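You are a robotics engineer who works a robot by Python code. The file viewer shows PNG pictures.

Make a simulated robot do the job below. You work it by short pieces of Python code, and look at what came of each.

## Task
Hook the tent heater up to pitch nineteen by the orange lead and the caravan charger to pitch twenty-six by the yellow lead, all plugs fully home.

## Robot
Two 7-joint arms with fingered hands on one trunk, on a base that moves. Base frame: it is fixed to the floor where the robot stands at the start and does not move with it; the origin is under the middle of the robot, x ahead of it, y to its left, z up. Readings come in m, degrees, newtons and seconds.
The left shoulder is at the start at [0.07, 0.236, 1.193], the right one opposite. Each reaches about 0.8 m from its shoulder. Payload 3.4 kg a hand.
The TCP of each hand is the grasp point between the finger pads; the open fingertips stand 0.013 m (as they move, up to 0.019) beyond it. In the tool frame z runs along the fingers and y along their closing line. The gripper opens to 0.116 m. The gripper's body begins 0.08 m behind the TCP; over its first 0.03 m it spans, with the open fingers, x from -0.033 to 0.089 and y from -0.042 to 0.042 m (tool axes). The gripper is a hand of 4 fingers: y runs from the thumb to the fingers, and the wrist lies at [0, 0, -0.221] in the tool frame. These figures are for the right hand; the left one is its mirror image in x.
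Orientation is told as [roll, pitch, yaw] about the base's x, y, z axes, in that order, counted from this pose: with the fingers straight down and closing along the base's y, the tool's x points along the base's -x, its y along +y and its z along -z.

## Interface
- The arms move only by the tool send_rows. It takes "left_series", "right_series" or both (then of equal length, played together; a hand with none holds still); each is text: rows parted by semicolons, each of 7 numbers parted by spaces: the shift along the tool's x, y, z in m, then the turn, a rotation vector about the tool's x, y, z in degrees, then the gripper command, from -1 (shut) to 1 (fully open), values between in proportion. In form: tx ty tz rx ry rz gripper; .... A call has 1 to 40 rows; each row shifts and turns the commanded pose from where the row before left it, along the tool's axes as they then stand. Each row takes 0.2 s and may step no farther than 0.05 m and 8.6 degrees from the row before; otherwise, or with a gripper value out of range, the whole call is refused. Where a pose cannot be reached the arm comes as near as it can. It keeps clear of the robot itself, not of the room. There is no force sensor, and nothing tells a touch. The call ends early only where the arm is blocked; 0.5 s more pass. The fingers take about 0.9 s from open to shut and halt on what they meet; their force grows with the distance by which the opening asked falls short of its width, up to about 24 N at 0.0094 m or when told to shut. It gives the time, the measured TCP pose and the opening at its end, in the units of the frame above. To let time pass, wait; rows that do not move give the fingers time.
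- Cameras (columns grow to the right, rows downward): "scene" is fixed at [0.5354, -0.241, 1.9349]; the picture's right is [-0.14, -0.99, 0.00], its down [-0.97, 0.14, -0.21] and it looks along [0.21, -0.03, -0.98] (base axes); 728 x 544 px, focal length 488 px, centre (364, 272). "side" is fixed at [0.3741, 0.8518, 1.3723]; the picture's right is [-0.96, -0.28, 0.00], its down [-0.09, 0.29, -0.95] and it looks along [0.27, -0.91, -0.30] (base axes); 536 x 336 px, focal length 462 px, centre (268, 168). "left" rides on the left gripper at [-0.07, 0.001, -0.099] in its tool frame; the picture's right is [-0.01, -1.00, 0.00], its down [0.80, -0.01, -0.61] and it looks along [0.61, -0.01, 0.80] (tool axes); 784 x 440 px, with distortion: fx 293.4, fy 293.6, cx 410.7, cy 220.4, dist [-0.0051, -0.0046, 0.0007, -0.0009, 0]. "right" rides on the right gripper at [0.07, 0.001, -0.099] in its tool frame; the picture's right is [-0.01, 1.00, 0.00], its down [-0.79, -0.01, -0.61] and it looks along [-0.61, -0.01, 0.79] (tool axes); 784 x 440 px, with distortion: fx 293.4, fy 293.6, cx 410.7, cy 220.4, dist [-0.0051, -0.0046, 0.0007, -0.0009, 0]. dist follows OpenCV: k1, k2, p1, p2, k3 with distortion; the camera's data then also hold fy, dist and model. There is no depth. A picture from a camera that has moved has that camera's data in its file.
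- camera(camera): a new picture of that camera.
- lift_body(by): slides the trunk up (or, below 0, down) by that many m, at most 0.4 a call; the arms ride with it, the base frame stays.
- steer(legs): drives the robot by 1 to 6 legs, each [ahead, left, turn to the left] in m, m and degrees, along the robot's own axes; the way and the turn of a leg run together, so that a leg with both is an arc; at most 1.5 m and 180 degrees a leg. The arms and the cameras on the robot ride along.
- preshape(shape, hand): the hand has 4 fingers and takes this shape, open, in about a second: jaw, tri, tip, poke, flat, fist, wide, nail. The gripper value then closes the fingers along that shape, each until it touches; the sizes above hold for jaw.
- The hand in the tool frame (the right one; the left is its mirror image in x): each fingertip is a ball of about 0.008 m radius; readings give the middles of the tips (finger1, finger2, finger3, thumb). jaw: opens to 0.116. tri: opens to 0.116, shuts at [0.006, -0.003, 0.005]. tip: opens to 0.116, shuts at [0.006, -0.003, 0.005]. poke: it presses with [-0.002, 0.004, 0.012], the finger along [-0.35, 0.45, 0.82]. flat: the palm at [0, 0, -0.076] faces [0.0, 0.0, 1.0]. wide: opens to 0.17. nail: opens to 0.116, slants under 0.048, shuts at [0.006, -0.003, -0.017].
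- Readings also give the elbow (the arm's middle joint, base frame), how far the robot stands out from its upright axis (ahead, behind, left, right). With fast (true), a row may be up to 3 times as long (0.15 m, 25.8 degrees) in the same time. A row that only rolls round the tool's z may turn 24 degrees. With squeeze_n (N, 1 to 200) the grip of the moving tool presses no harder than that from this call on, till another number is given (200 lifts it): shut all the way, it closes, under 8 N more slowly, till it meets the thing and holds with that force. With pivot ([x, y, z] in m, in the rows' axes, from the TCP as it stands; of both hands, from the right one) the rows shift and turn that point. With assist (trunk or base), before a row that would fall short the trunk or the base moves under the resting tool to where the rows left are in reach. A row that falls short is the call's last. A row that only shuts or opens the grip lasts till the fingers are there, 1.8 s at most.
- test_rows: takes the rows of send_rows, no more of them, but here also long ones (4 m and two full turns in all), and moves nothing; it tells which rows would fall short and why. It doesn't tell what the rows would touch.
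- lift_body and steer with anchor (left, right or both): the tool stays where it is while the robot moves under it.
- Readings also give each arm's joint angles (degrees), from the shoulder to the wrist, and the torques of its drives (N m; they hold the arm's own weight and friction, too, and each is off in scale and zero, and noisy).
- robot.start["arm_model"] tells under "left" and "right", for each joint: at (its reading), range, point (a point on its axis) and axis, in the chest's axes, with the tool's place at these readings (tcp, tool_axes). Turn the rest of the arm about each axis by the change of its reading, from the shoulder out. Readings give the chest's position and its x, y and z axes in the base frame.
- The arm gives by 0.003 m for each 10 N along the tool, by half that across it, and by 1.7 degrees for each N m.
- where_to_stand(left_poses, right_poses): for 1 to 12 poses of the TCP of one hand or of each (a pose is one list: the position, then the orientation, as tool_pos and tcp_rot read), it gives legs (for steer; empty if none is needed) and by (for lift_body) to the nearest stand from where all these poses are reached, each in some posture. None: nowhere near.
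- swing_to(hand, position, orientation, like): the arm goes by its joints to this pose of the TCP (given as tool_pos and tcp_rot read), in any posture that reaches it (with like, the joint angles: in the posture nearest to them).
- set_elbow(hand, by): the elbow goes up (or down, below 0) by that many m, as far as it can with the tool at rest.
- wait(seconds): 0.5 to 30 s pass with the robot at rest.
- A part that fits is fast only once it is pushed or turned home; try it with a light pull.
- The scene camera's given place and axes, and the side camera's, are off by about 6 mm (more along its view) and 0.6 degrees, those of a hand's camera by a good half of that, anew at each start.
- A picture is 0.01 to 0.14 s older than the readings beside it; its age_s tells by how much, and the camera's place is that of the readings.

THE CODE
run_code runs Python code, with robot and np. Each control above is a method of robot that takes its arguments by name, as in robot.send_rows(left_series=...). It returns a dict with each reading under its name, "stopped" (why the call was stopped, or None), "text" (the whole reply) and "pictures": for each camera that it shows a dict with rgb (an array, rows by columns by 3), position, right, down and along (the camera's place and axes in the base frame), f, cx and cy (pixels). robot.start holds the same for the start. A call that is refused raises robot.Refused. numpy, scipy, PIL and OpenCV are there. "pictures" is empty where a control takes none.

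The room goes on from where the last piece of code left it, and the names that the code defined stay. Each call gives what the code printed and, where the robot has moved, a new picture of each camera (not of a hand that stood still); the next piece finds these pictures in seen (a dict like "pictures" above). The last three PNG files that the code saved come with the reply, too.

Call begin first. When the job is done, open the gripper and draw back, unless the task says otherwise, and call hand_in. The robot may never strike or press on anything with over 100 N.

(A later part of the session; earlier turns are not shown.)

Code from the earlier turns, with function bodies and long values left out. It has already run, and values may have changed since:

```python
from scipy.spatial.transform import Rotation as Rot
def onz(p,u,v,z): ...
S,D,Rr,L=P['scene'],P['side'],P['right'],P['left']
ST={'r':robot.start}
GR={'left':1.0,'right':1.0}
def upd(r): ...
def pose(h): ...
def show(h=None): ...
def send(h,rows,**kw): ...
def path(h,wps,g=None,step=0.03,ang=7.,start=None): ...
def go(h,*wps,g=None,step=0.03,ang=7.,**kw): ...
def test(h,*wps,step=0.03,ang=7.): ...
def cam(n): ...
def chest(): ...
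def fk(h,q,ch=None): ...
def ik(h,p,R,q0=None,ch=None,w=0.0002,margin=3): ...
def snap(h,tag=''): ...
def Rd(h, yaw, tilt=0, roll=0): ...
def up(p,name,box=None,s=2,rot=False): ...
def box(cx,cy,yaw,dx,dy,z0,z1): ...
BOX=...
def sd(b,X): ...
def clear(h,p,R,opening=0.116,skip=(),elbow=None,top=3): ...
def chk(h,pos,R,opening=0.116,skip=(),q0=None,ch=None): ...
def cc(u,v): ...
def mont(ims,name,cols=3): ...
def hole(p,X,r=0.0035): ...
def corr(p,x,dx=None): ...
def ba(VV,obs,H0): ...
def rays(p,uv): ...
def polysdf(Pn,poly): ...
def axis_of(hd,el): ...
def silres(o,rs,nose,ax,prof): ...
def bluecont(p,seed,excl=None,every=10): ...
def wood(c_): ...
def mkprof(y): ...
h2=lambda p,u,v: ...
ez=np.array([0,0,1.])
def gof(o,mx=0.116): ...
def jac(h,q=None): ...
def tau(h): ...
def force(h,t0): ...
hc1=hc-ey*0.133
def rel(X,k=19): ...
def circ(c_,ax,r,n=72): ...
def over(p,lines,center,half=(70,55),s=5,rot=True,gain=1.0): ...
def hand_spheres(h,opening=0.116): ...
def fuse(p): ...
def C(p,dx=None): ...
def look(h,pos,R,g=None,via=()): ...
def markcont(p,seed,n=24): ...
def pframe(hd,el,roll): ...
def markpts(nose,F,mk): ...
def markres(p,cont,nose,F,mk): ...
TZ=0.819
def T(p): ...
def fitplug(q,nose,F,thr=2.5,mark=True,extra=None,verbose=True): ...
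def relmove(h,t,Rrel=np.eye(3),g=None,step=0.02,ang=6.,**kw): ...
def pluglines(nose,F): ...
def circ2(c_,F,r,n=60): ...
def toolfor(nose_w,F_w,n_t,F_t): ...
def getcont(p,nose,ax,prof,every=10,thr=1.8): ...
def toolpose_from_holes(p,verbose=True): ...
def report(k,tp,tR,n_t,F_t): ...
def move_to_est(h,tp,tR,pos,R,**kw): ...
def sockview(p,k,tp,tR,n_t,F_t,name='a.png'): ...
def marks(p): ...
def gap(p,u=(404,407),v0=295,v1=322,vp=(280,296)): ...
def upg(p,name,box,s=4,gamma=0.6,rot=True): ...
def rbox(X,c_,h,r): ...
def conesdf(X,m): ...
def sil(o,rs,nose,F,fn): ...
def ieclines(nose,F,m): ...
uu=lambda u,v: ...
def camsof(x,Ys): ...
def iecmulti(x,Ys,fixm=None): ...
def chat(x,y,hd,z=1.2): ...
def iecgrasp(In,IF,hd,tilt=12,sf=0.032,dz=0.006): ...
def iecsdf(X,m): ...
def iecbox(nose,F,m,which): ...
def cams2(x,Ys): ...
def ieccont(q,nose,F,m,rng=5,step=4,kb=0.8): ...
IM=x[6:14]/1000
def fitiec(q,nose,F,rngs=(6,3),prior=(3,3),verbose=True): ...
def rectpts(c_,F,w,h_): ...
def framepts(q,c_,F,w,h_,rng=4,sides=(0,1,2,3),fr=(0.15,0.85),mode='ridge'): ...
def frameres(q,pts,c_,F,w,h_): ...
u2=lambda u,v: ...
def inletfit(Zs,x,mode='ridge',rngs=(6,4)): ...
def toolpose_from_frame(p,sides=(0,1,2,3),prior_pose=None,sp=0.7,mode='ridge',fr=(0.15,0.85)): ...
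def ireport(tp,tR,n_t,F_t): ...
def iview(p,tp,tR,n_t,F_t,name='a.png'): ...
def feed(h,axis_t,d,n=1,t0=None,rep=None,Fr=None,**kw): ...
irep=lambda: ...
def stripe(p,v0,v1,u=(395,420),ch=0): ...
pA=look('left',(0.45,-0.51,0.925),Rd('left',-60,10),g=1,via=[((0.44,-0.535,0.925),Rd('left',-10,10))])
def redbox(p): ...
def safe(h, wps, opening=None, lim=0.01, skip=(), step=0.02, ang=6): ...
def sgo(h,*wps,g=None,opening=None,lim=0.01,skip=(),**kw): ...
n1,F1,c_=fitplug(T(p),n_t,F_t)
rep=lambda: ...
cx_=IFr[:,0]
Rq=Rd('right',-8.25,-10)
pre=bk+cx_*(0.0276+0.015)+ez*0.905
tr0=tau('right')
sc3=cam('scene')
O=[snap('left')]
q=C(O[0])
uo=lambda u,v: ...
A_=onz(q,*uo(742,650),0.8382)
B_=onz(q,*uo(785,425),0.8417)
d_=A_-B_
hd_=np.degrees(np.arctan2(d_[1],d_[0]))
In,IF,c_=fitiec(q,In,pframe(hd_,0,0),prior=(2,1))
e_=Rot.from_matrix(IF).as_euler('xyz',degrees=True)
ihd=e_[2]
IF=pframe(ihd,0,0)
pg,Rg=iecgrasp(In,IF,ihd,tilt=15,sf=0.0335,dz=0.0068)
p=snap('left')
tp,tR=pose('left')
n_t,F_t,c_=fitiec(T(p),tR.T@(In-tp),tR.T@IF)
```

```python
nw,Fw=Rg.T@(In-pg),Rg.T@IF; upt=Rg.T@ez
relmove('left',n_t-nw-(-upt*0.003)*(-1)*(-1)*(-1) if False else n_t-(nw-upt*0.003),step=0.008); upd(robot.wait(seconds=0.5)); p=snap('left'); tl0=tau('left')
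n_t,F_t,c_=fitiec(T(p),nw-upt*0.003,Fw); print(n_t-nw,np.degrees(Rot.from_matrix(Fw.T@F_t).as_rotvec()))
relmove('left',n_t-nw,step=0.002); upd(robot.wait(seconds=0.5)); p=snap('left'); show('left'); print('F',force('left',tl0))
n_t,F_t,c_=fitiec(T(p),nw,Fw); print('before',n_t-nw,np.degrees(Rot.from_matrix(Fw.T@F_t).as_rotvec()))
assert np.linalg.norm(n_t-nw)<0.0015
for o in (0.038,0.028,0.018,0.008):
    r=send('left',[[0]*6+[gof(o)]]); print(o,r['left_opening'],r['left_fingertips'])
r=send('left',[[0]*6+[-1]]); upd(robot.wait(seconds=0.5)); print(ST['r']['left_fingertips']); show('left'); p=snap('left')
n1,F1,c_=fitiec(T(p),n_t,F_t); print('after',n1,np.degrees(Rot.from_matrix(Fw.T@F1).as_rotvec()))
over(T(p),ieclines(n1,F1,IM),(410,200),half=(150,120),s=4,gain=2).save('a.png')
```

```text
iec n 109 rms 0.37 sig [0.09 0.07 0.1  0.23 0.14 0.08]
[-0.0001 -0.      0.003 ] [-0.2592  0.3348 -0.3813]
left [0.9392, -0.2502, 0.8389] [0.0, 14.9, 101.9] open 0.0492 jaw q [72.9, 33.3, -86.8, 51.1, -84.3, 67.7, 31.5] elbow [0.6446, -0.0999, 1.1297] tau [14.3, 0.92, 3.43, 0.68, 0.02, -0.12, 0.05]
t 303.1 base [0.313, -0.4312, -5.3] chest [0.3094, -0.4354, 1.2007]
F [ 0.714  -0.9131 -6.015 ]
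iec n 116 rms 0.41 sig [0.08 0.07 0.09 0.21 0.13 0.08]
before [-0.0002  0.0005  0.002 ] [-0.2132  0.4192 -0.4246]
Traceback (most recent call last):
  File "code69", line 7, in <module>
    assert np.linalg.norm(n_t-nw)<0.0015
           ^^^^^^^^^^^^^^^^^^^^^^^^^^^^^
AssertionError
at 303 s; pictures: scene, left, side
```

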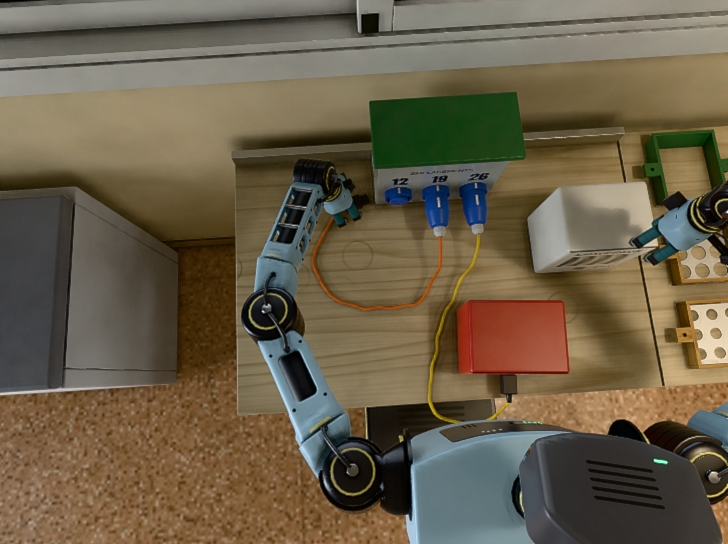

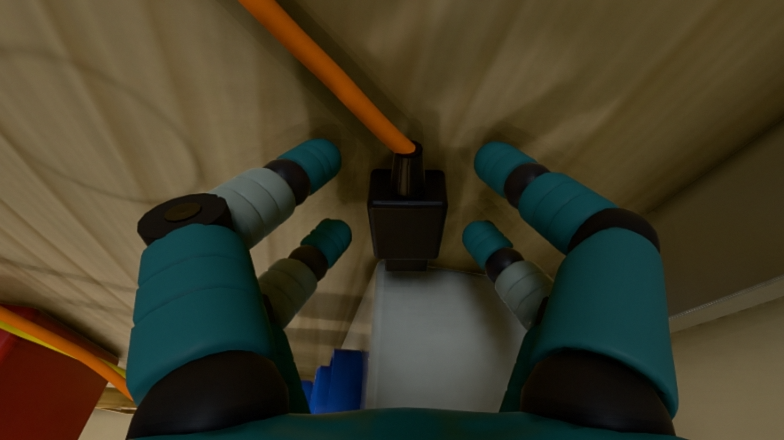

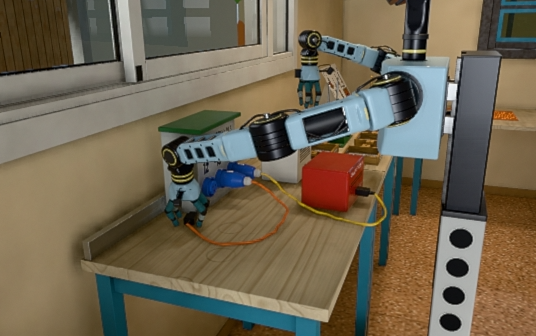

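```python
relmove('left',upt*0.003); 
# turn about the rear tips, and go 2 mm toward the tail
piv=np.array([-0.019,0,0.005]); Rrel=Rg.T@Rd('left',ihd,13.5); 
relmove('left',piv-Rrel@piv-Fw[:,0]*0.002+np.array([0,0.0005,0]),Rrel); upt=Rrel.T@upt; upd(robot.wait(seconds=0.5)); tl0=tau('left')
relmove('left',-upt*0.0018); upd(robot.wait(seconds=0.5)); print('F',force('left',tl0)); p=snap('left')
n0=Rrel.T@(n_t-(piv-Rrel@piv-Fw[:,0]*0.002)); n_t,F_t,c_=fitiec(T(p),n0,Rrel.T@F_t)
for nm,tip in (('front',[0.019,0,0.005]),('rear',[-0.019,0,0.005])): print(nm,F_t.T@(np.array(tip)-n_t)*1000)
print('tilt',np.degrees(np.arctan2(F_t[2,0],F_t[0,0])))
```

```text
F [ 0.6048  0.4688 -3.8743]
iec n 119 rms 0.39 sig [0.08 0.07 0.09 0.2  0.12 0.08]
front [-35.1494  -0.3954   7.3554]
rear [-72.1027  -0.5965  -1.4997]
tilt 13.473752361008874
at 307 s; pictures: scene, side
```

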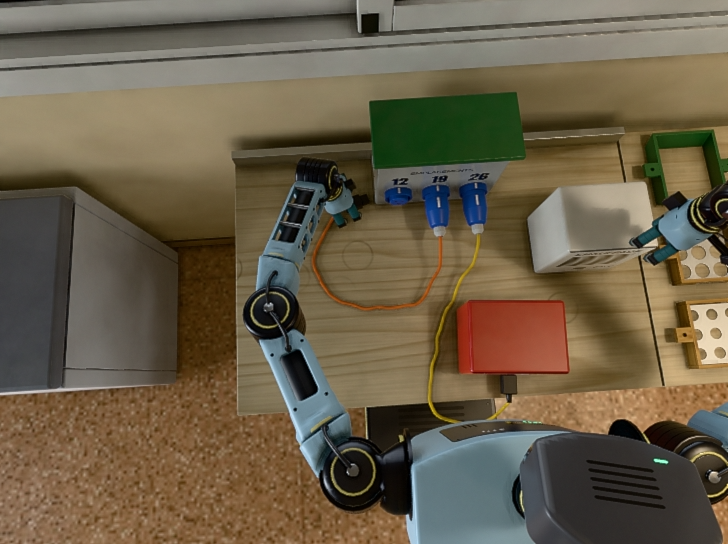

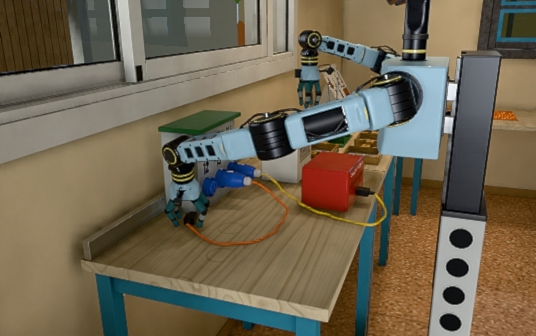

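```python
for o in (0.038,0.028,0.018,0.008):
    r=send('left',[[0]*6+[gof(o)]]); print(o,r['left_opening'],r['left_fingertips'])
r=send('left',[[0]*6+[-1]]); upd(robot.wait(seconds=0.5)); print(ST['r']['left_fingertips']); print('F',force('left',tl0)); p=snap('left')
n1,F1,c_=fitiec(T(p),n_t,F_t); print('after',n1,n_t,np.degrees(Rot.from_matrix(F_t.T@F1).as_rotvec()))
relmove('left',upt*0.03-F_t[:,0]*0.015,step=0.008); upd(robot.wait(seconds=0.5)); p=snap('left')
n2,F2,c_=fitiec(T(p),n1,F1); print('lifted',n2,np.degrees(Rot.from_matrix(F_t.T@F2).as_rotvec()))
over(T(p),ieclines(n2,F2,IM),(410,200),half=(150,120),s=4,gain=2).save('a.png')
```

```text
0.038 0.0296 [[-0.0186, 0.0138, 0.0014], [0.0189, 0.0209, 0.0024], [0.0192, -0.0212, 0.0028], [-0.0181, -0.0166, 0.002]]
0.028 0.0256 [[-0.0193, 0.0203, 0.0048], [0.0191, 0.024, 0.0051], [0.0186, -0.0231, 0.0051], [-0.0184, -0.0207, 0.0051]]
0.018 0.0208 [[-0.0183, 0.009, 0.0022], [0.0189, 0.0215, 0.0045], [0.0192, -0.0205, 0.0047], [-0.0191, -0.0122, 0.0021]]
0.008 0.0205 [[-0.0191, 0.0093, 0.0008], [0.019, 0.0196, 0.005], [0.0192, -0.0205, 0.0047], [-0.0191, -0.0122, 0.0021]]
[[-0.0191, 0.0093, 0.0008], [0.019, 0.0196, 0.005], [0.0192, -0.0205, 0.0047], [-0.0191, -0.0122, 0.0021]]
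F [-0.2336 -0.181  -2.5506]
iec n 53 rms 0.55 sig [0.2  0.08 0.22 0.57 0.34 0.09]
after [0.0527 0.0007 0.0208] [ 0.0515 -0.0001  0.0203] [ 0.2147  0.7753 -0.8702]
iec n 66 rms 0.33 sig [0.17 0.06 0.16 0.26 0.18 0.07]
lifted [0.0515 0.0005 0.0201] [ 0.0863  0.2701 -0.755 ]
at 313 s; pictures: scene, left, side, a.png
```

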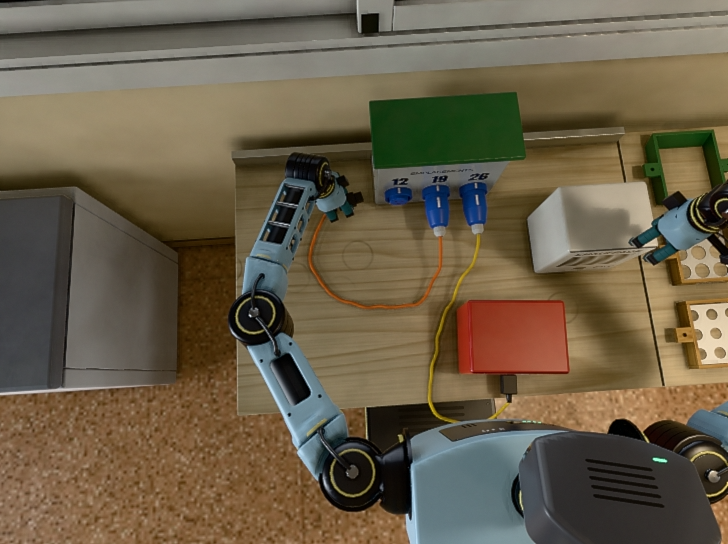

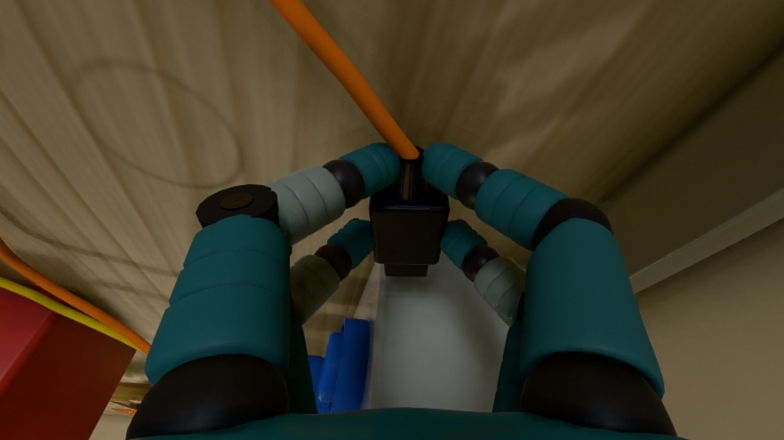

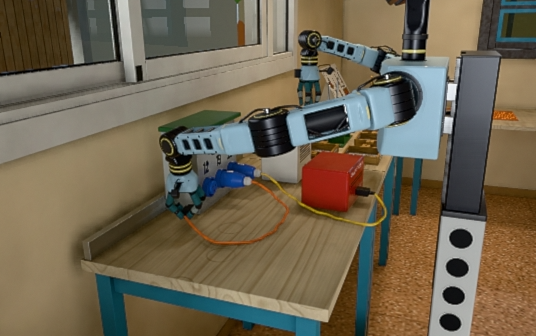

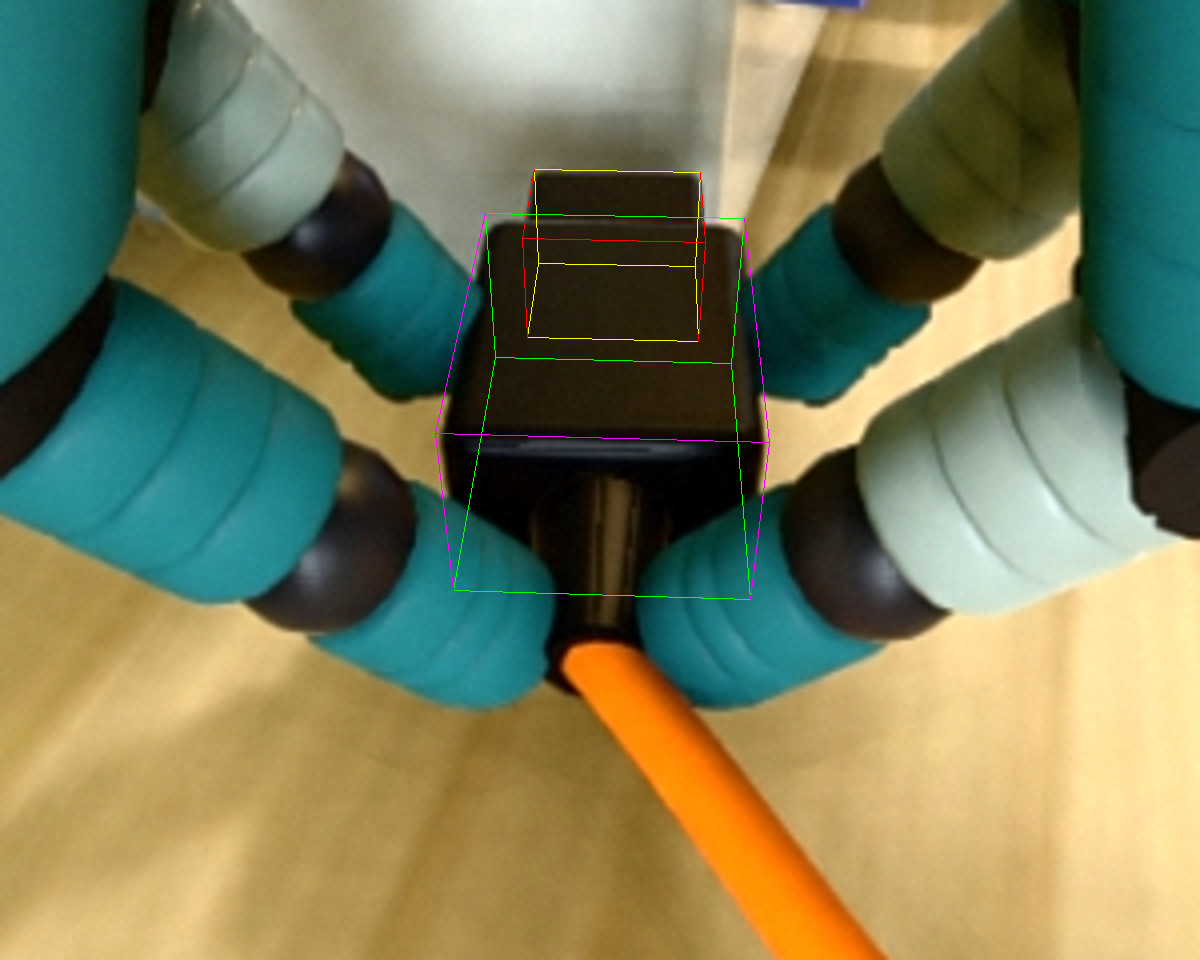

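```python
n_t,F_t=n2,F2
print('leg',onz(C(pA),370.7,80,0),onz(C(pA),361.2,74.2,0),onz(C(pA),351,93,0))
print('base',[onz(S,u,v,z).round(3) for (u,v) in ((310,472),(245,520),(381,520)) for z in (0.15,)])
for st in [(0.13,-0.74,12),(0.14,-0.76,5),(0.12,-0.8,10)]:
    print(st); ch=chat(*st)
    chk('left',(0.66,-0.45,1.08),Rd('left',-60,13),0.03,ch=ch,q0=[90,30,-95,90,-90,80,80])
    chk('left',(0.62,-0.743,0.87),Rd('left',-4.3,13),0.03,ch=ch,q0=[80,10,-95,90,-100,70,150])
    chk('left',(0.68,-0.748,0.87),Rd('left',-4.3,13),0.03,ch=ch,q0=[80,10,-95,90,-100,70,150])
    chk('right',(0.79,-0.76,1.034),Rd('right',86,0),0.05,ch=ch,q0=[80,40,-70,80,-100,90,50])
sgo('left',((0.88,-0.22,0.95),None),((0.78,-0.28,1.04),Rd('left',-70,13.5)),((0.66,-0.42,1.08),Rd('left',-60,13.5)),step=0.02); show('left')
```

```text
leg [ 0.4959 -0.8457  0.    ] [ 0.4611 -0.8452  0.    ] [ 0.457  -0.9205  0.    ]
base [array([ 0.242, -0.012,  0.15 ]), array([0.122, 0.223, 0.15 ]), array([ 0.058, -0.231,  0.15 ])]
(0.13, -0.74, 12)
[ 0.66 -0.45  1.08] [ 98.  36. -85.  71. -79.  91.  55.] 0.0 0.0 el [ 0.35 -0.31  1.24] [(0.112, 'charger', 'tip'), (0.193, 'oplug', 'tip'), (0.194, 'heater', 'tip')]
[ 0.62  -0.743  0.87 ] [  81.   -4. -101.   72. -108.   72.  154.] 0.0 0.0 el [ 0.42 -0.48  1.15] [(0.025, 'charger', 'fing'), (0.032, 'table', 'tip'), (0.058, 'heater', 'block')]
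[ 0.68  -0.748  0.87 ] [  79.  -15.  -99.   45. -103.   70.  138.] 0.0 0.0 el [ 0.42 -0.54  1.15] [(-0.002, 'heater', 'block'), (0.032, 'table', 'tip'), (0.033, 'charger', 'fing')]
[ 0.79  -0.76   1.034] [  93.   -1.  -75.   13. -104.   97.   30.] 0.0 0.0 el [ 0.51 -0.87  1.23] [(-0.001, 'heater', 'tip'), (0.149, 'roof', 'fing'), (0.156, 'charger', 'tip')]
(0.14, -0.76, 5)
[ 0.66 -0.45  1.08] [ 99.  53. -85.  83. -79.  91.  57.] 0.0 0.0 el [ 0.36 -0.3   1.23] [(0.112, 'charger', 'tip'), (0.193, 'oplug', 'tip'), (0.194, 'heater', 'tip')]
[ 0.62  -0.743  0.87 ] [  82.   12. -101.   88. -110.   73.  162.] 0.0 0.0 el [ 0.46 -0.47  1.16] [(0.025, 'charger', 'fing'), (0.032, 'table', 'tip'), (0.058, 'heater', 'block')]
[ 0.68  -0.748  0.87 ] [  81.    4. -100.   69. -106.   70.  149.] 0.0 0.0 el [ 0.46 -0.5   1.15] [(-0.002, 'heater', 'block'), (0.032, 'table', 'tip'), (0.033, 'charger', 'fing')]
[ 0.79  -0.76   1.034] [ 95. -11. -90.  11. -88.  91.  32.] 0.0123 3.9 el [ 0.48 -0.88  1.23] [(-0.001, 'heater', 'tip'), (0.149, 'roof', 'fing'), (0.156, 'charger', 'tip')]
(0.12, -0.8, 10)
[ 0.66 -0.45  1.08] [ 98.  41. -85.  65. -79.  92.  45.] 0.0 0.0 el [ 0.34 -0.36  1.23] [(0.112, 'charger', 'tip'), (0.193, 'oplug', 'tip'), (0.194, 'heater', 'tip')]
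[ 0.62  -0.743  0.87 ] [  82.   10. -100.   81. -108.   71.  152.] 0.0 0.0 el [ 0.41 -0.49  1.16] [(0.025, 'charger', 'fing'), (0.032, 'table', 'tip'), (0.058, 'heater', 'block')]
[ 0.68  -0.748  0.87 ] [  80.   -0.  -99.   59. -104.   69.  138.] 0.0 0.0 el [ 0.42 -0.54  1.15] [(-0.002, 'heater', 'block'), (0.032, 'table', 'tip'), (0.033, 'charger', 'fing')]
[ 0.79  -0.76   1.034] [ 94.  -9. -81.  11. -98.  90.  34.] 0.0181 5.8 el [ 0.48 -0.9   1.23] [(-0.001, 'heater', 'tip'), (0.149, 'roof', 'fing'), (0.156, 'charger', 'tip')]
worst (0.049, 'table', 'tip', array([ 0.921, -0.23 ,  0.888])) q [100.  39. -80. 128. -81.  87. 126.]
left [0.6587, -0.4193, 1.0806] [-0.3, 13.5, 119.9] open 0.0198 jaw q [100.7, 39.7, -80.2, 129.0, -81.3, 86.7, 126.1] elbow [0.6345, -0.0744, 1.2494] tau [11.22, -0.35, 5.47, -2.31, -0.06, -0.19, -0.04]
t 318.6 base [0.313, -0.4312, -5.3] chest [0.3092, -0.4339, 1.2014]
at 319 s; pictures: scene, left, side
```

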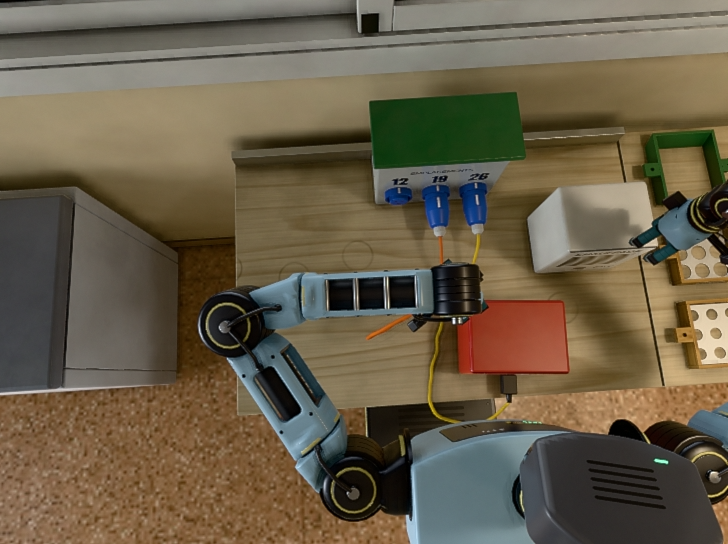

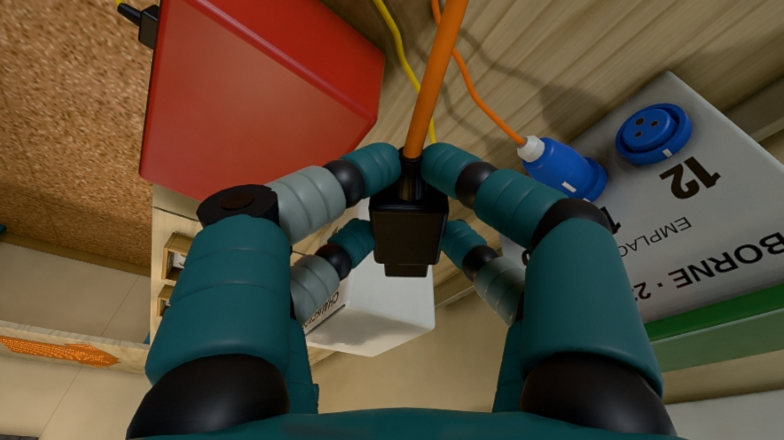

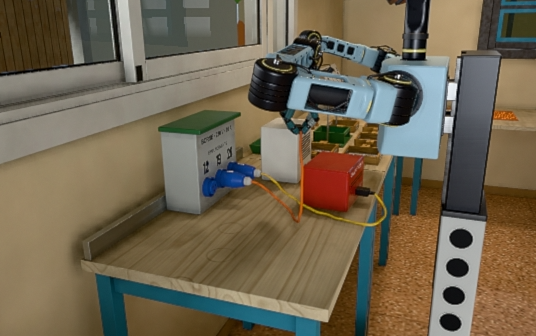

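```python
r=upd(robot.steer(legs=[[-0.15,0,0],[0,-0.34,0],[0.015,0,17.3]],anchor='left')); show()
p=snap('left'); n1,F1,c_=fitiec(T(p),n_t,F_t,rngs=(4,3),prior=(0.5,1)); print(n1,n_t,np.degrees(Rot.from_matrix(F_t.T@F1).as_rotvec()))
```

```text
left [0.6595, -0.4206, 1.0808] [-0.4, 13.7, 119.6] open 0.0198 jaw q [95.6, 43.6, -81.2, 74.6, -80.8, 92.4, 50.3] elbow [0.3433, -0.304, 1.2273] tau [15.93, -0.77, 5.74, -0.3, 0.08, -0.19, -0.02]
right [0.627, -0.9798, 1.0904] [0.1, -0.1, 46.8] open 0.0402 jaw q [100.5, 70.4, -82.0, 109.4, -80.6, 105.4, 95.5] elbow [0.4268, -1.1936, 1.2323] tau [9.18, -1.77, 7.0, -0.88, -0.03, -0.09, -0.05]
t 332.1 base [0.1432, -0.7602, 11.7] chest [0.1469, -0.7567, 1.2015]
iec n 74 rms 0.26 sig [0.15 0.05 0.14 0.24 0.18 0.07]
[0.0519 0.0003 0.0198] [0.0515 0.0005 0.0201] [ 0.5318 -0.7399  0.3296]
at 332 s; pictures: scene, right, side
```

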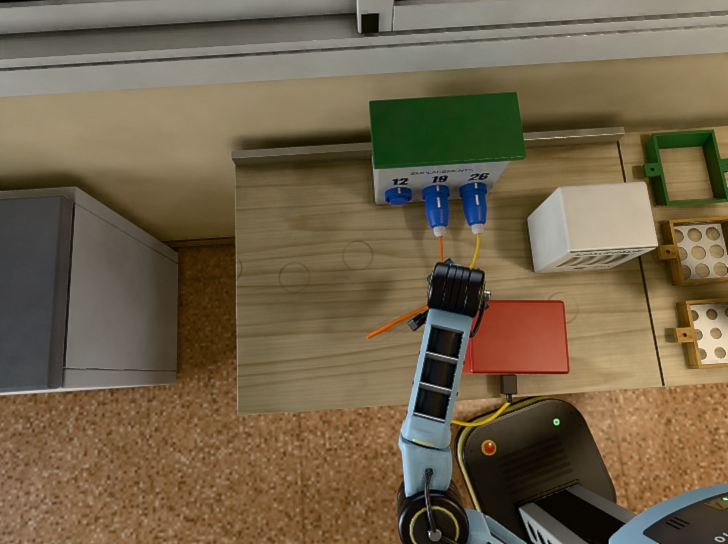

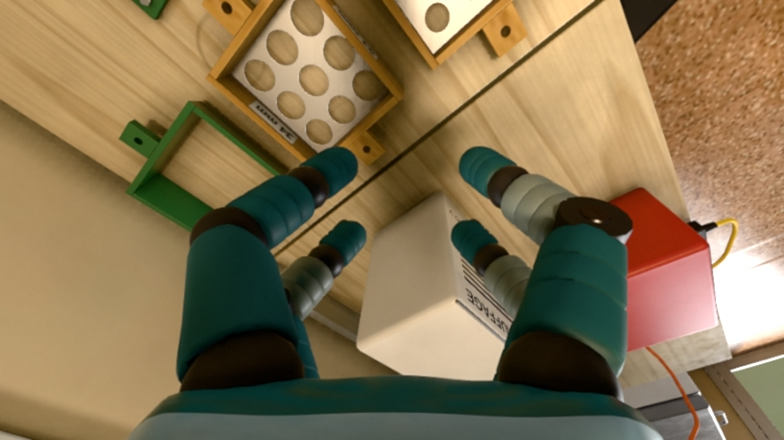

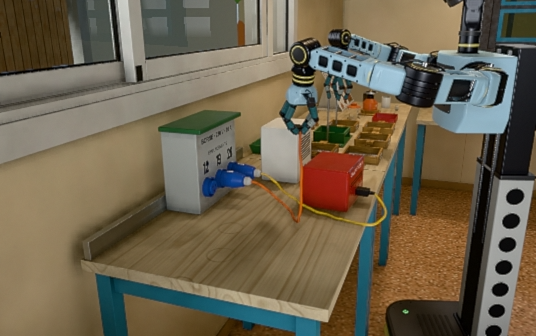

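```python
n_t,F_t=n1,F1
sgo('left',((0.71,-0.52,1.06),Rd('left',-92,13)),((0.69,-0.60,1.045),Rd('left',-96,13)),((0.662,-0.70,1.01),Rd('left',-96,13)),step=0.015); show('left')
```

```text
worst (0.017, 'heater', 'tip', array([ 0.676, -0.65 ,  1.027])) q [ 90.   6. -85.  63. -83.  86.  39.]
left [0.6585, -0.6998, 1.0095] [0.1, 13.2, 84.1] open 0.0198 jaw q [89.5, 7.0, -84.2, 65.1, -82.9, 86.5, 40.4] elbow [0.4325, -0.4516, 1.2032] tau [17.89, 0.22, 5.49, 0.5, 0.11, -0.13, 0.02]
t 337.8 base [0.1432, -0.7603, 11.6] chest [0.1468, -0.7592, 1.2004]
at 338 s; pictures: scene, left, side
```

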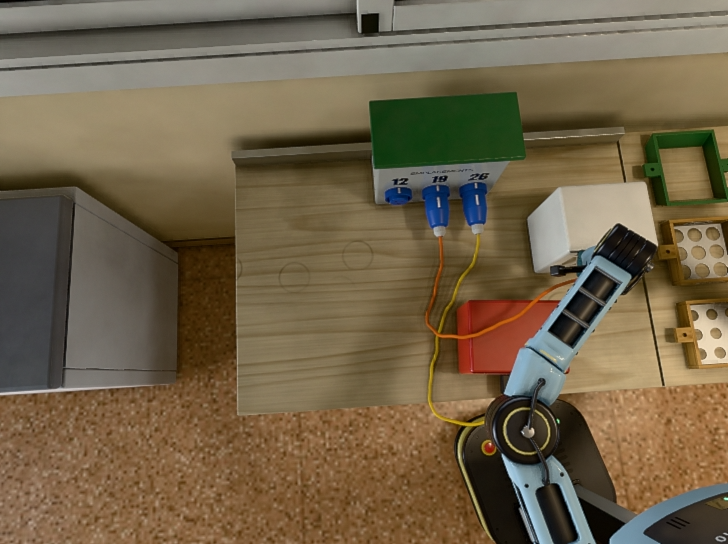

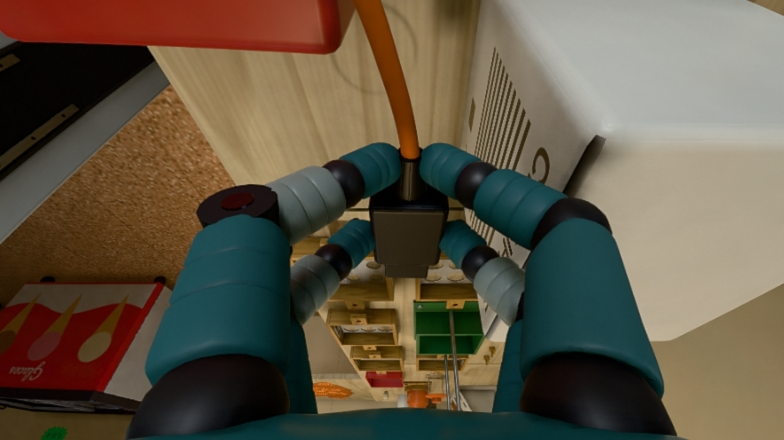

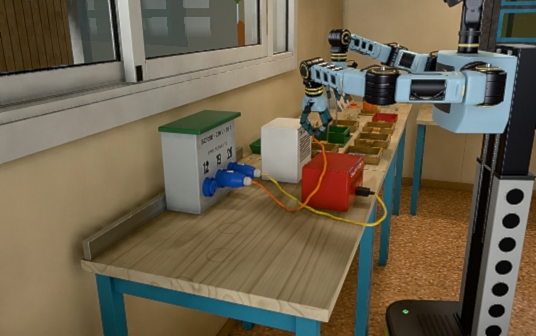

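```python
sgo('left',((0.66,-0.70,1.06),Rd('left',-100,13)),((0.69,-0.66,1.075),Rd('left',-120,8)),step=0.015)
upd(robot.lift_body(by=0.19)); show()
```

```text
worst (0.025, 'heater', 'fing', array([ 0.659, -0.7  ,  1.022])) q [ 98.  -3. -83.  39. -82. 100.   3.]
left [0.6907, -0.6606, 1.2663] [0.2, 7.9, 59.9] open 0.0198 jaw q [97.9, -3.0, -82.5, 40.3, -82.4, 100.2, 3.4] elbow [0.4339, -0.4998, 1.4287] tau [18.92, 0.49, 4.01, 0.33, 0.08, 0.07, 0.02]
right [0.6281, -0.9801, 1.2794] [0.2, -0.1, 46.8] open 0.0402 jaw q [100.0, 70.3, -81.3, 109.6, -80.6, 105.6, 95.8] elbow [0.4217, -1.1934, 1.4156] tau [9.85, -1.9, 7.42, -0.49, 0.1, 0.0, 0.02]
t 342.8 base [0.1432, -0.7602, 11.6] chest [0.1476, -0.7586, 1.3896]
at 343 s; pictures: scene, right, left, side
```

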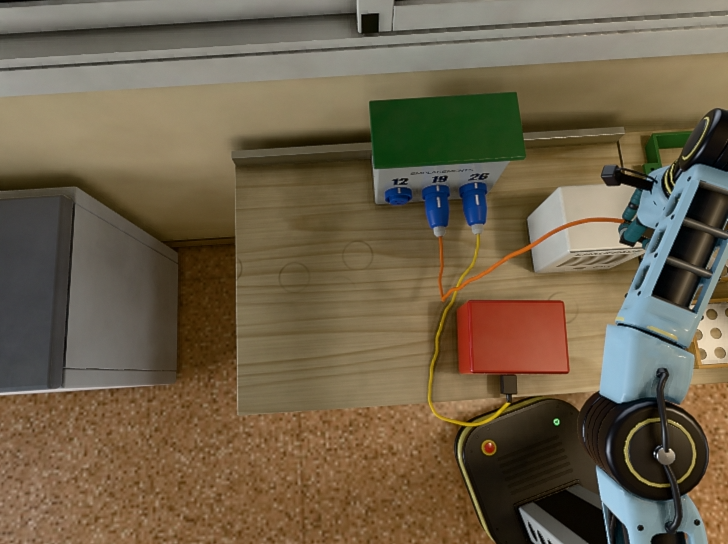

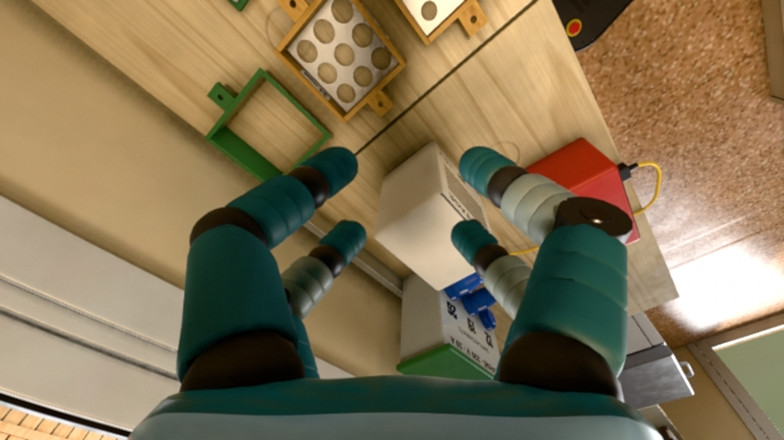

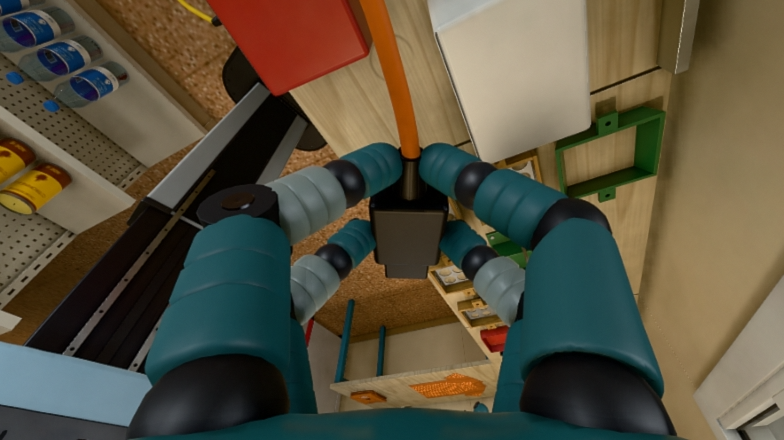

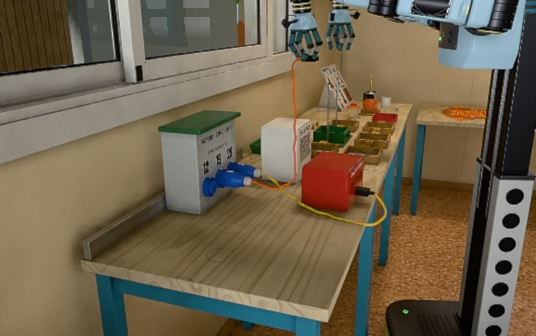

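```python
sgo('right',((0.60,-1.12,1.28),Rd('right',20,0)))
sgo('left',((0.685,-0.74,1.20),Rd('left',-110,13)),step=0.015)
upd(robot.lift_body(by=-0.07))
sgo('left',((0.675,-0.80,1.12),Rd('left',-100,15)),step=0.015)
upd(robot.lift_body(by=-0.06)); show()
```

```text
worst (0.295, 'heater', 'tip', array([ 0.621, -1.015,  1.28 ])) q [101.  91. -81. 108. -84. 109. 100.]
worst (0.161, 'heater', 'tip', array([ 0.685, -0.74 ,  1.2  ])) q [ 91. -12. -83.  35. -83.  91.  16.]
worst (0.081, 'heater', 'tip', array([ 0.675, -0.8  ,  1.12 ])) q [ 90. -18. -85.  34. -82.  85.  30.]
left [0.6747, -0.7989, 1.0594] [0.2, 15.2, 80.0] open 0.0198 jaw q [89.7, -16.2, -85.0, 36.9, -81.2, 85.0, 30.9] elbow [0.4348, -0.5626, 1.2603] tau [16.4, -0.3, 3.87, 0.21, 0.15, -0.06, -0.01]
right [0.6001, -1.12, 1.1529] [0.2, 0.0, 20.0] open 0.0402 jaw q [96.2, 91.3, -75.5, 108.8, -83.2, 109.4, 100.5] elbow [0.3327, -1.2381, 1.2692] tau [5.49, -0.76, 6.73, -0.11, 0.0, -0.12, -0.06]
t 352.9 base [0.1432, -0.7602, 11.6] chest [0.147, -0.7585, 1.2603]
at 353 s; pictures: scene, right, left, side
```

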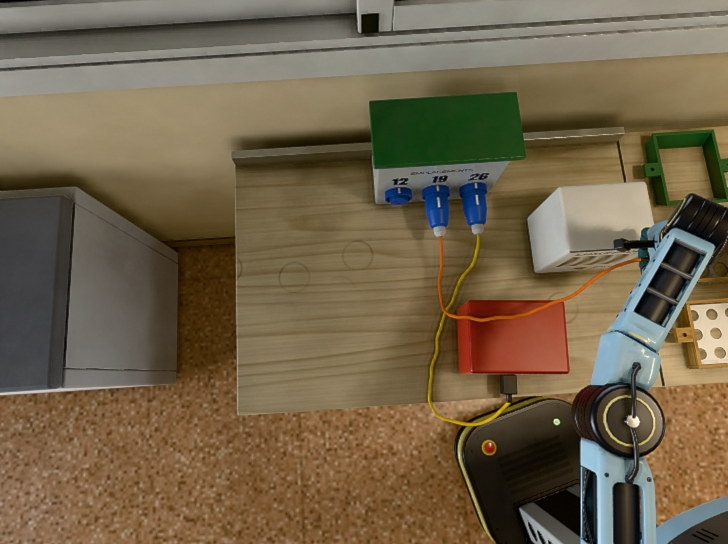

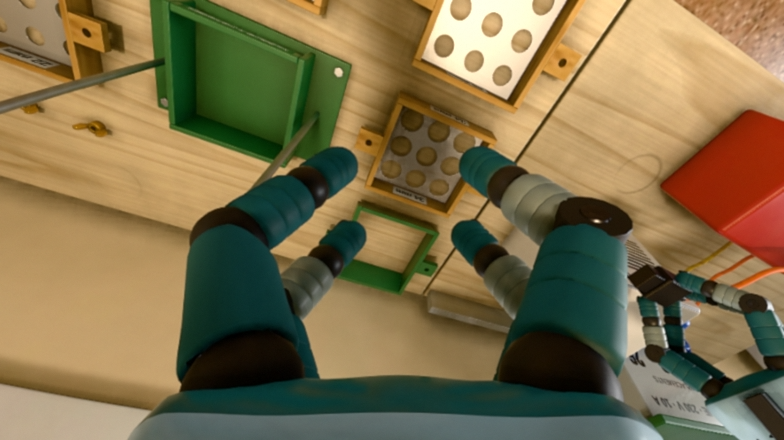

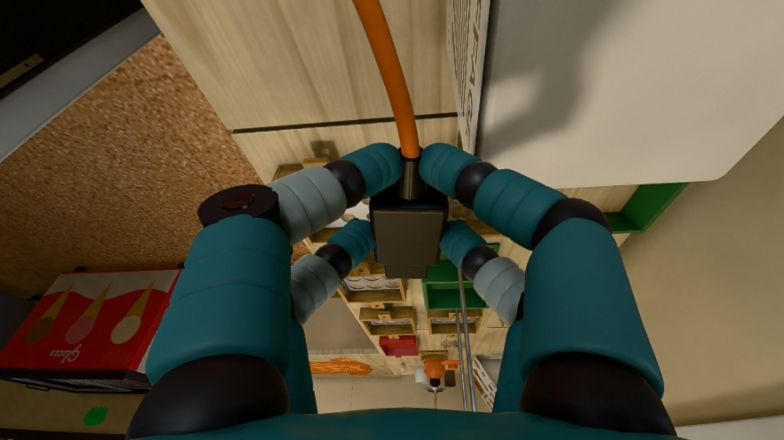

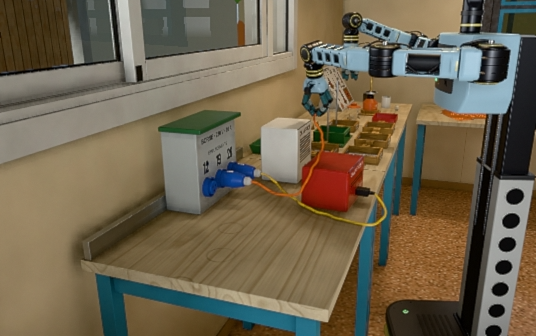

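```python
pr=snap('right'); r1=onz(pr,317,115,0.825); r2=onz(pr,160,62,0.825); print(r1,r2)
BOX['rod1']=box(r1[0],r1[1],0,0.02,0.02,TZ,1.3); BOX['rod2']=box(r2[0],r2[1],0,0.02,0.02,TZ,1.3); BOX['trays']=box(0.72,-1.25,-4.4,0.5,0.66,TZ,0.875)
sgo('right',((0.60,-1.03,1.17),Rd('right',35,0)))
sgo('left',((0.64,-0.79,1.06),Rd('left',-85,13)),step=0.015)
upd(robot.lift_body(by=-0.06))
sgo('left',((0.625,-0.775,0.94),Rd('left',-50,13)),((0.625,-0.765,0.875),Rd('left',-22,13)),step=0.012,ang=5); upd(robot.wait(seconds=0.5)); Z=[snap('left')]; show()
upg(Z[0],'a.png',(260,130,560,400),s=3.5,gamma=0.9)
```

```text
[ 0.7054 -1.2251  0.825 ] [ 0.7034 -1.4278  0.825 ]
worst (0.094, 'rod1', 'fing', array([ 0.6  , -1.098,  1.157])) q [ 98.  79. -74. 113. -79. 111. 102.]
worst (0.027, 'heater', 'tip', array([ 0.666, -0.797,  1.059])) q [ 90.  -4. -88.  63. -85.  81.  60.]
worst (0.02, 'heater', 'fing', array([ 0.636, -0.787,  0.986])) q [  80.   -0.  -99.   76. -107.   70.  137.]
left [0.6249, -0.7646, 0.8753] [-0.5, 13.0, 158.2] open 0.0187 jaw q [82.1, -0.1, -101.5, 77.4, -105.9, 68.4, 138.6] elbow [0.4334, -0.4885, 1.1618] tau [15.35, -0.74, 5.65, 0.24, -0.06, -0.15, 0.0]
right [0.5989, -1.0312, 1.1076] [-0.5, 0.2, 34.8] open 0.0402 jaw q [95.6, 80.4, -72.8, 114.3, -79.9, 110.4, 102.7] elbow [0.3828, -1.2184, 1.219] tau [7.61, -0.83, 6.9, -0.51, 0.05, -0.07, -0.04]
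t 361.4 base [0.1432, -0.7602, 11.6] chest [0.1465, -0.7586, 1.2045]
at 361 s; pictures: scene, right, left, side, a.png
```

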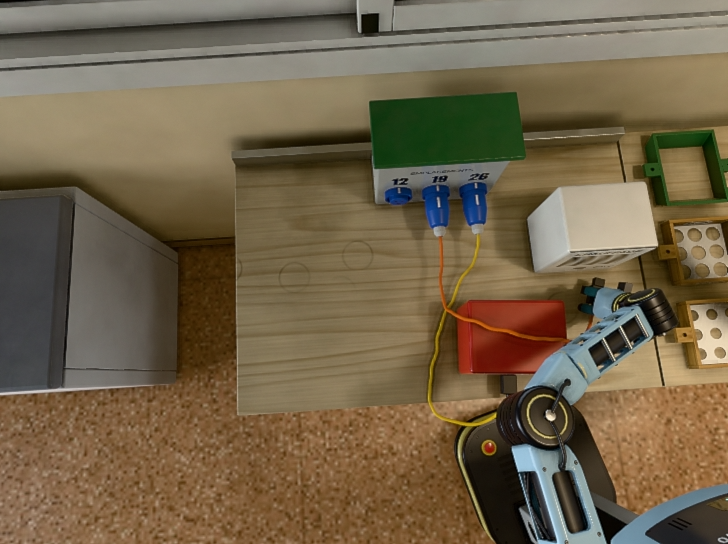

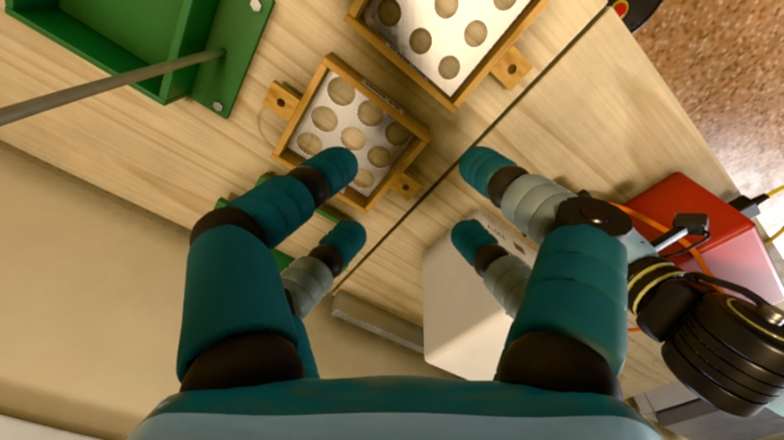

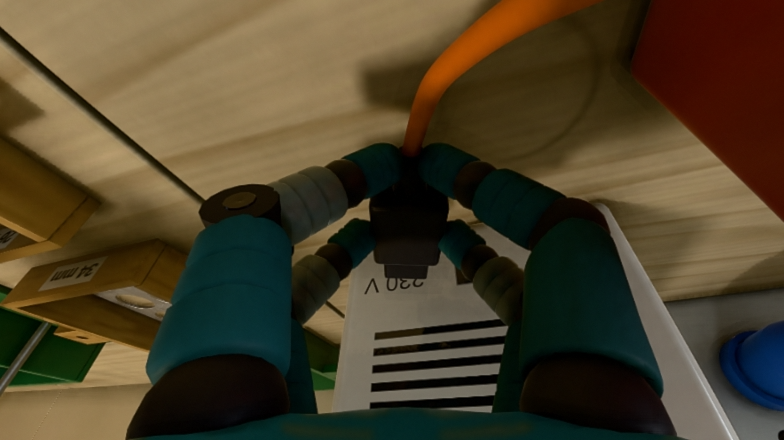

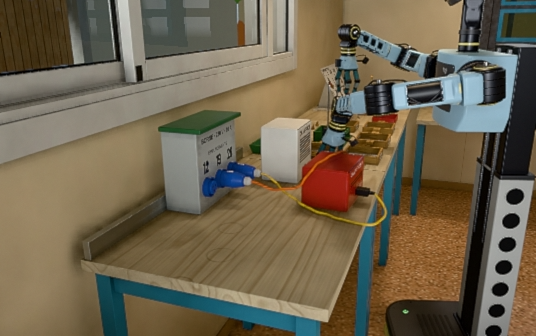

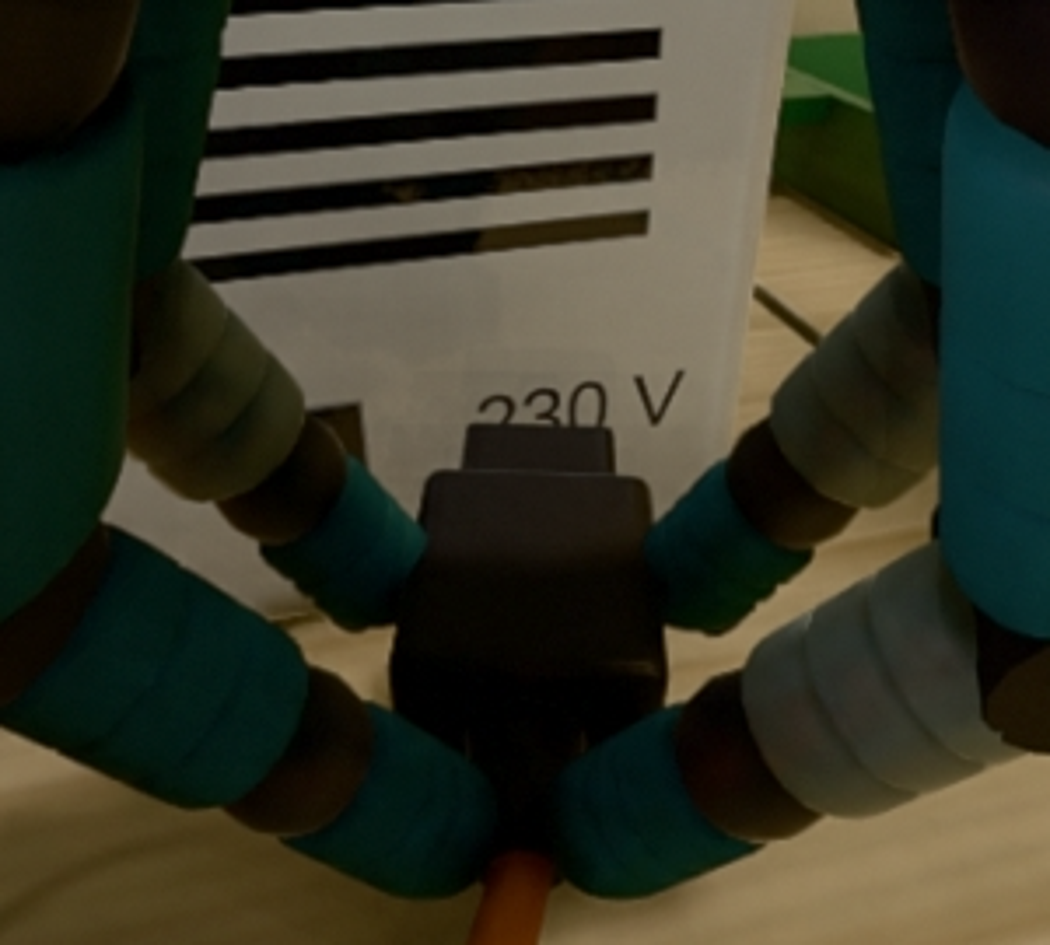

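```python
sgo('left',((0.63,-0.745,0.86),Rd('left',-4.3,13)),step=0.01,ang=5); upd(robot.wait(seconds=0.5)); Z=[snap('left')]
Rs=Rd('right',86,0,-7); ps=np.array([0.797,-0.757,1.05]); print(Rs[:,2]); chk('right',ps,Rs,0.025)
sgo('right',((0.72,-0.92,1.10),Rd('right',70,0,-5)),(ps+ez*0.03,Rs),(ps,Rs),g=gof(0.025),step=0.02); upd(robot.wait(seconds=0.5)); show(); tr0=tau('right'); dn=Rs.T@(-ez)
for i in range(16):
    r=send('right',[list(dn*0.002)+[0,0,0,GR['right']]]); F=force('right',tr0); print(pose('right')[0],F.round(1))
    if F[2]<-26 or r['stopped']: break
```

```text
worst (0.022, 'table', 'tip', array([ 0.63 , -0.745,  0.86 ])) q [  80.   -0. -102.   75. -108.   70.  155.]
[ 0.1216 -0.0085 -0.9925]
[ 0.797 -0.757  1.05 ] [ 95.  10. -86.  42. -96.  93.  47.] 0.0 0.0 el [ 0.53 -0.94  1.23] [(0.013, 'heater', 'tip'), (0.147, 'roof', 'fing'), (0.164, 'pillar', 'fing')]
worst (0.012, 'heater', 'tip', array([ 0.797, -0.757,  1.05 ])) q [ 95.  10. -84.  42. -97.  93.  47.]
left [0.6291, -0.7438, 0.8581] [0.4, 13.0, 175.6] open 0.019 jaw q [80.4, 0.8, -102.3, 77.0, -109.0, 69.7, 155.5] elbow [0.4321, -0.4792, 1.1531] tau [15.11, -1.22, 5.45, 0.3, -0.09, -0.12, 0.05]
right [0.797, -0.7557, 1.0529] [-6.9, -0.4, 85.9] open 0.0238 jaw q [93.5, 11.9, -80.5, 45.1, -99.9, 94.6, 48.1] elbow [0.5316, -0.9456, 1.2282] tau [17.6, 0.2, 5.4, 1.01, -0.11, -0.1, -0.02]
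t 368.6 base [0.1432, -0.7602, 11.6] chest [0.1468, -0.7581, 1.2044]
[ 0.7966 -0.756   1.0497] [ 0.7  0.1 -1.4]
[ 0.7968 -0.7564  1.0487] [ 0.7  0.2 -1.5]
[ 0.7963 -0.7561  1.0462] [ 0.2  0.5 -0.6]
[ 0.7964 -0.7563  1.0439] [ 0.2 -0.  -1. ]
[ 0.7963 -0.757   1.0417] [ 0.1 -0.2 -0.8]
[ 0.7966 -0.7561  1.0398] [ 0.1 -0.1 -0.8]
[ 0.7972 -0.7563  1.0386] [ 0.3 -0.1 -0.8]
[ 0.7976 -0.7551  1.0361] [ 0.3  0.6 -2.7]
[ 0.7971 -0.7552  1.0357] [ 1.8  0.2 -7.9]
[ 0.7949 -0.7557  1.0353] [  1.6  -0.6 -11.4]
[ 0.7949 -0.7557  1.0352] [  0.7  -0.1 -16.7]
[ 0.7945 -0.7557  1.0351] [  0.    0.5 -21.5]
[ 0.7939 -0.7557  1.0354] [ -1.1   0.7 -27.2]
at 378 s; pictures: scene, right, left, side
```

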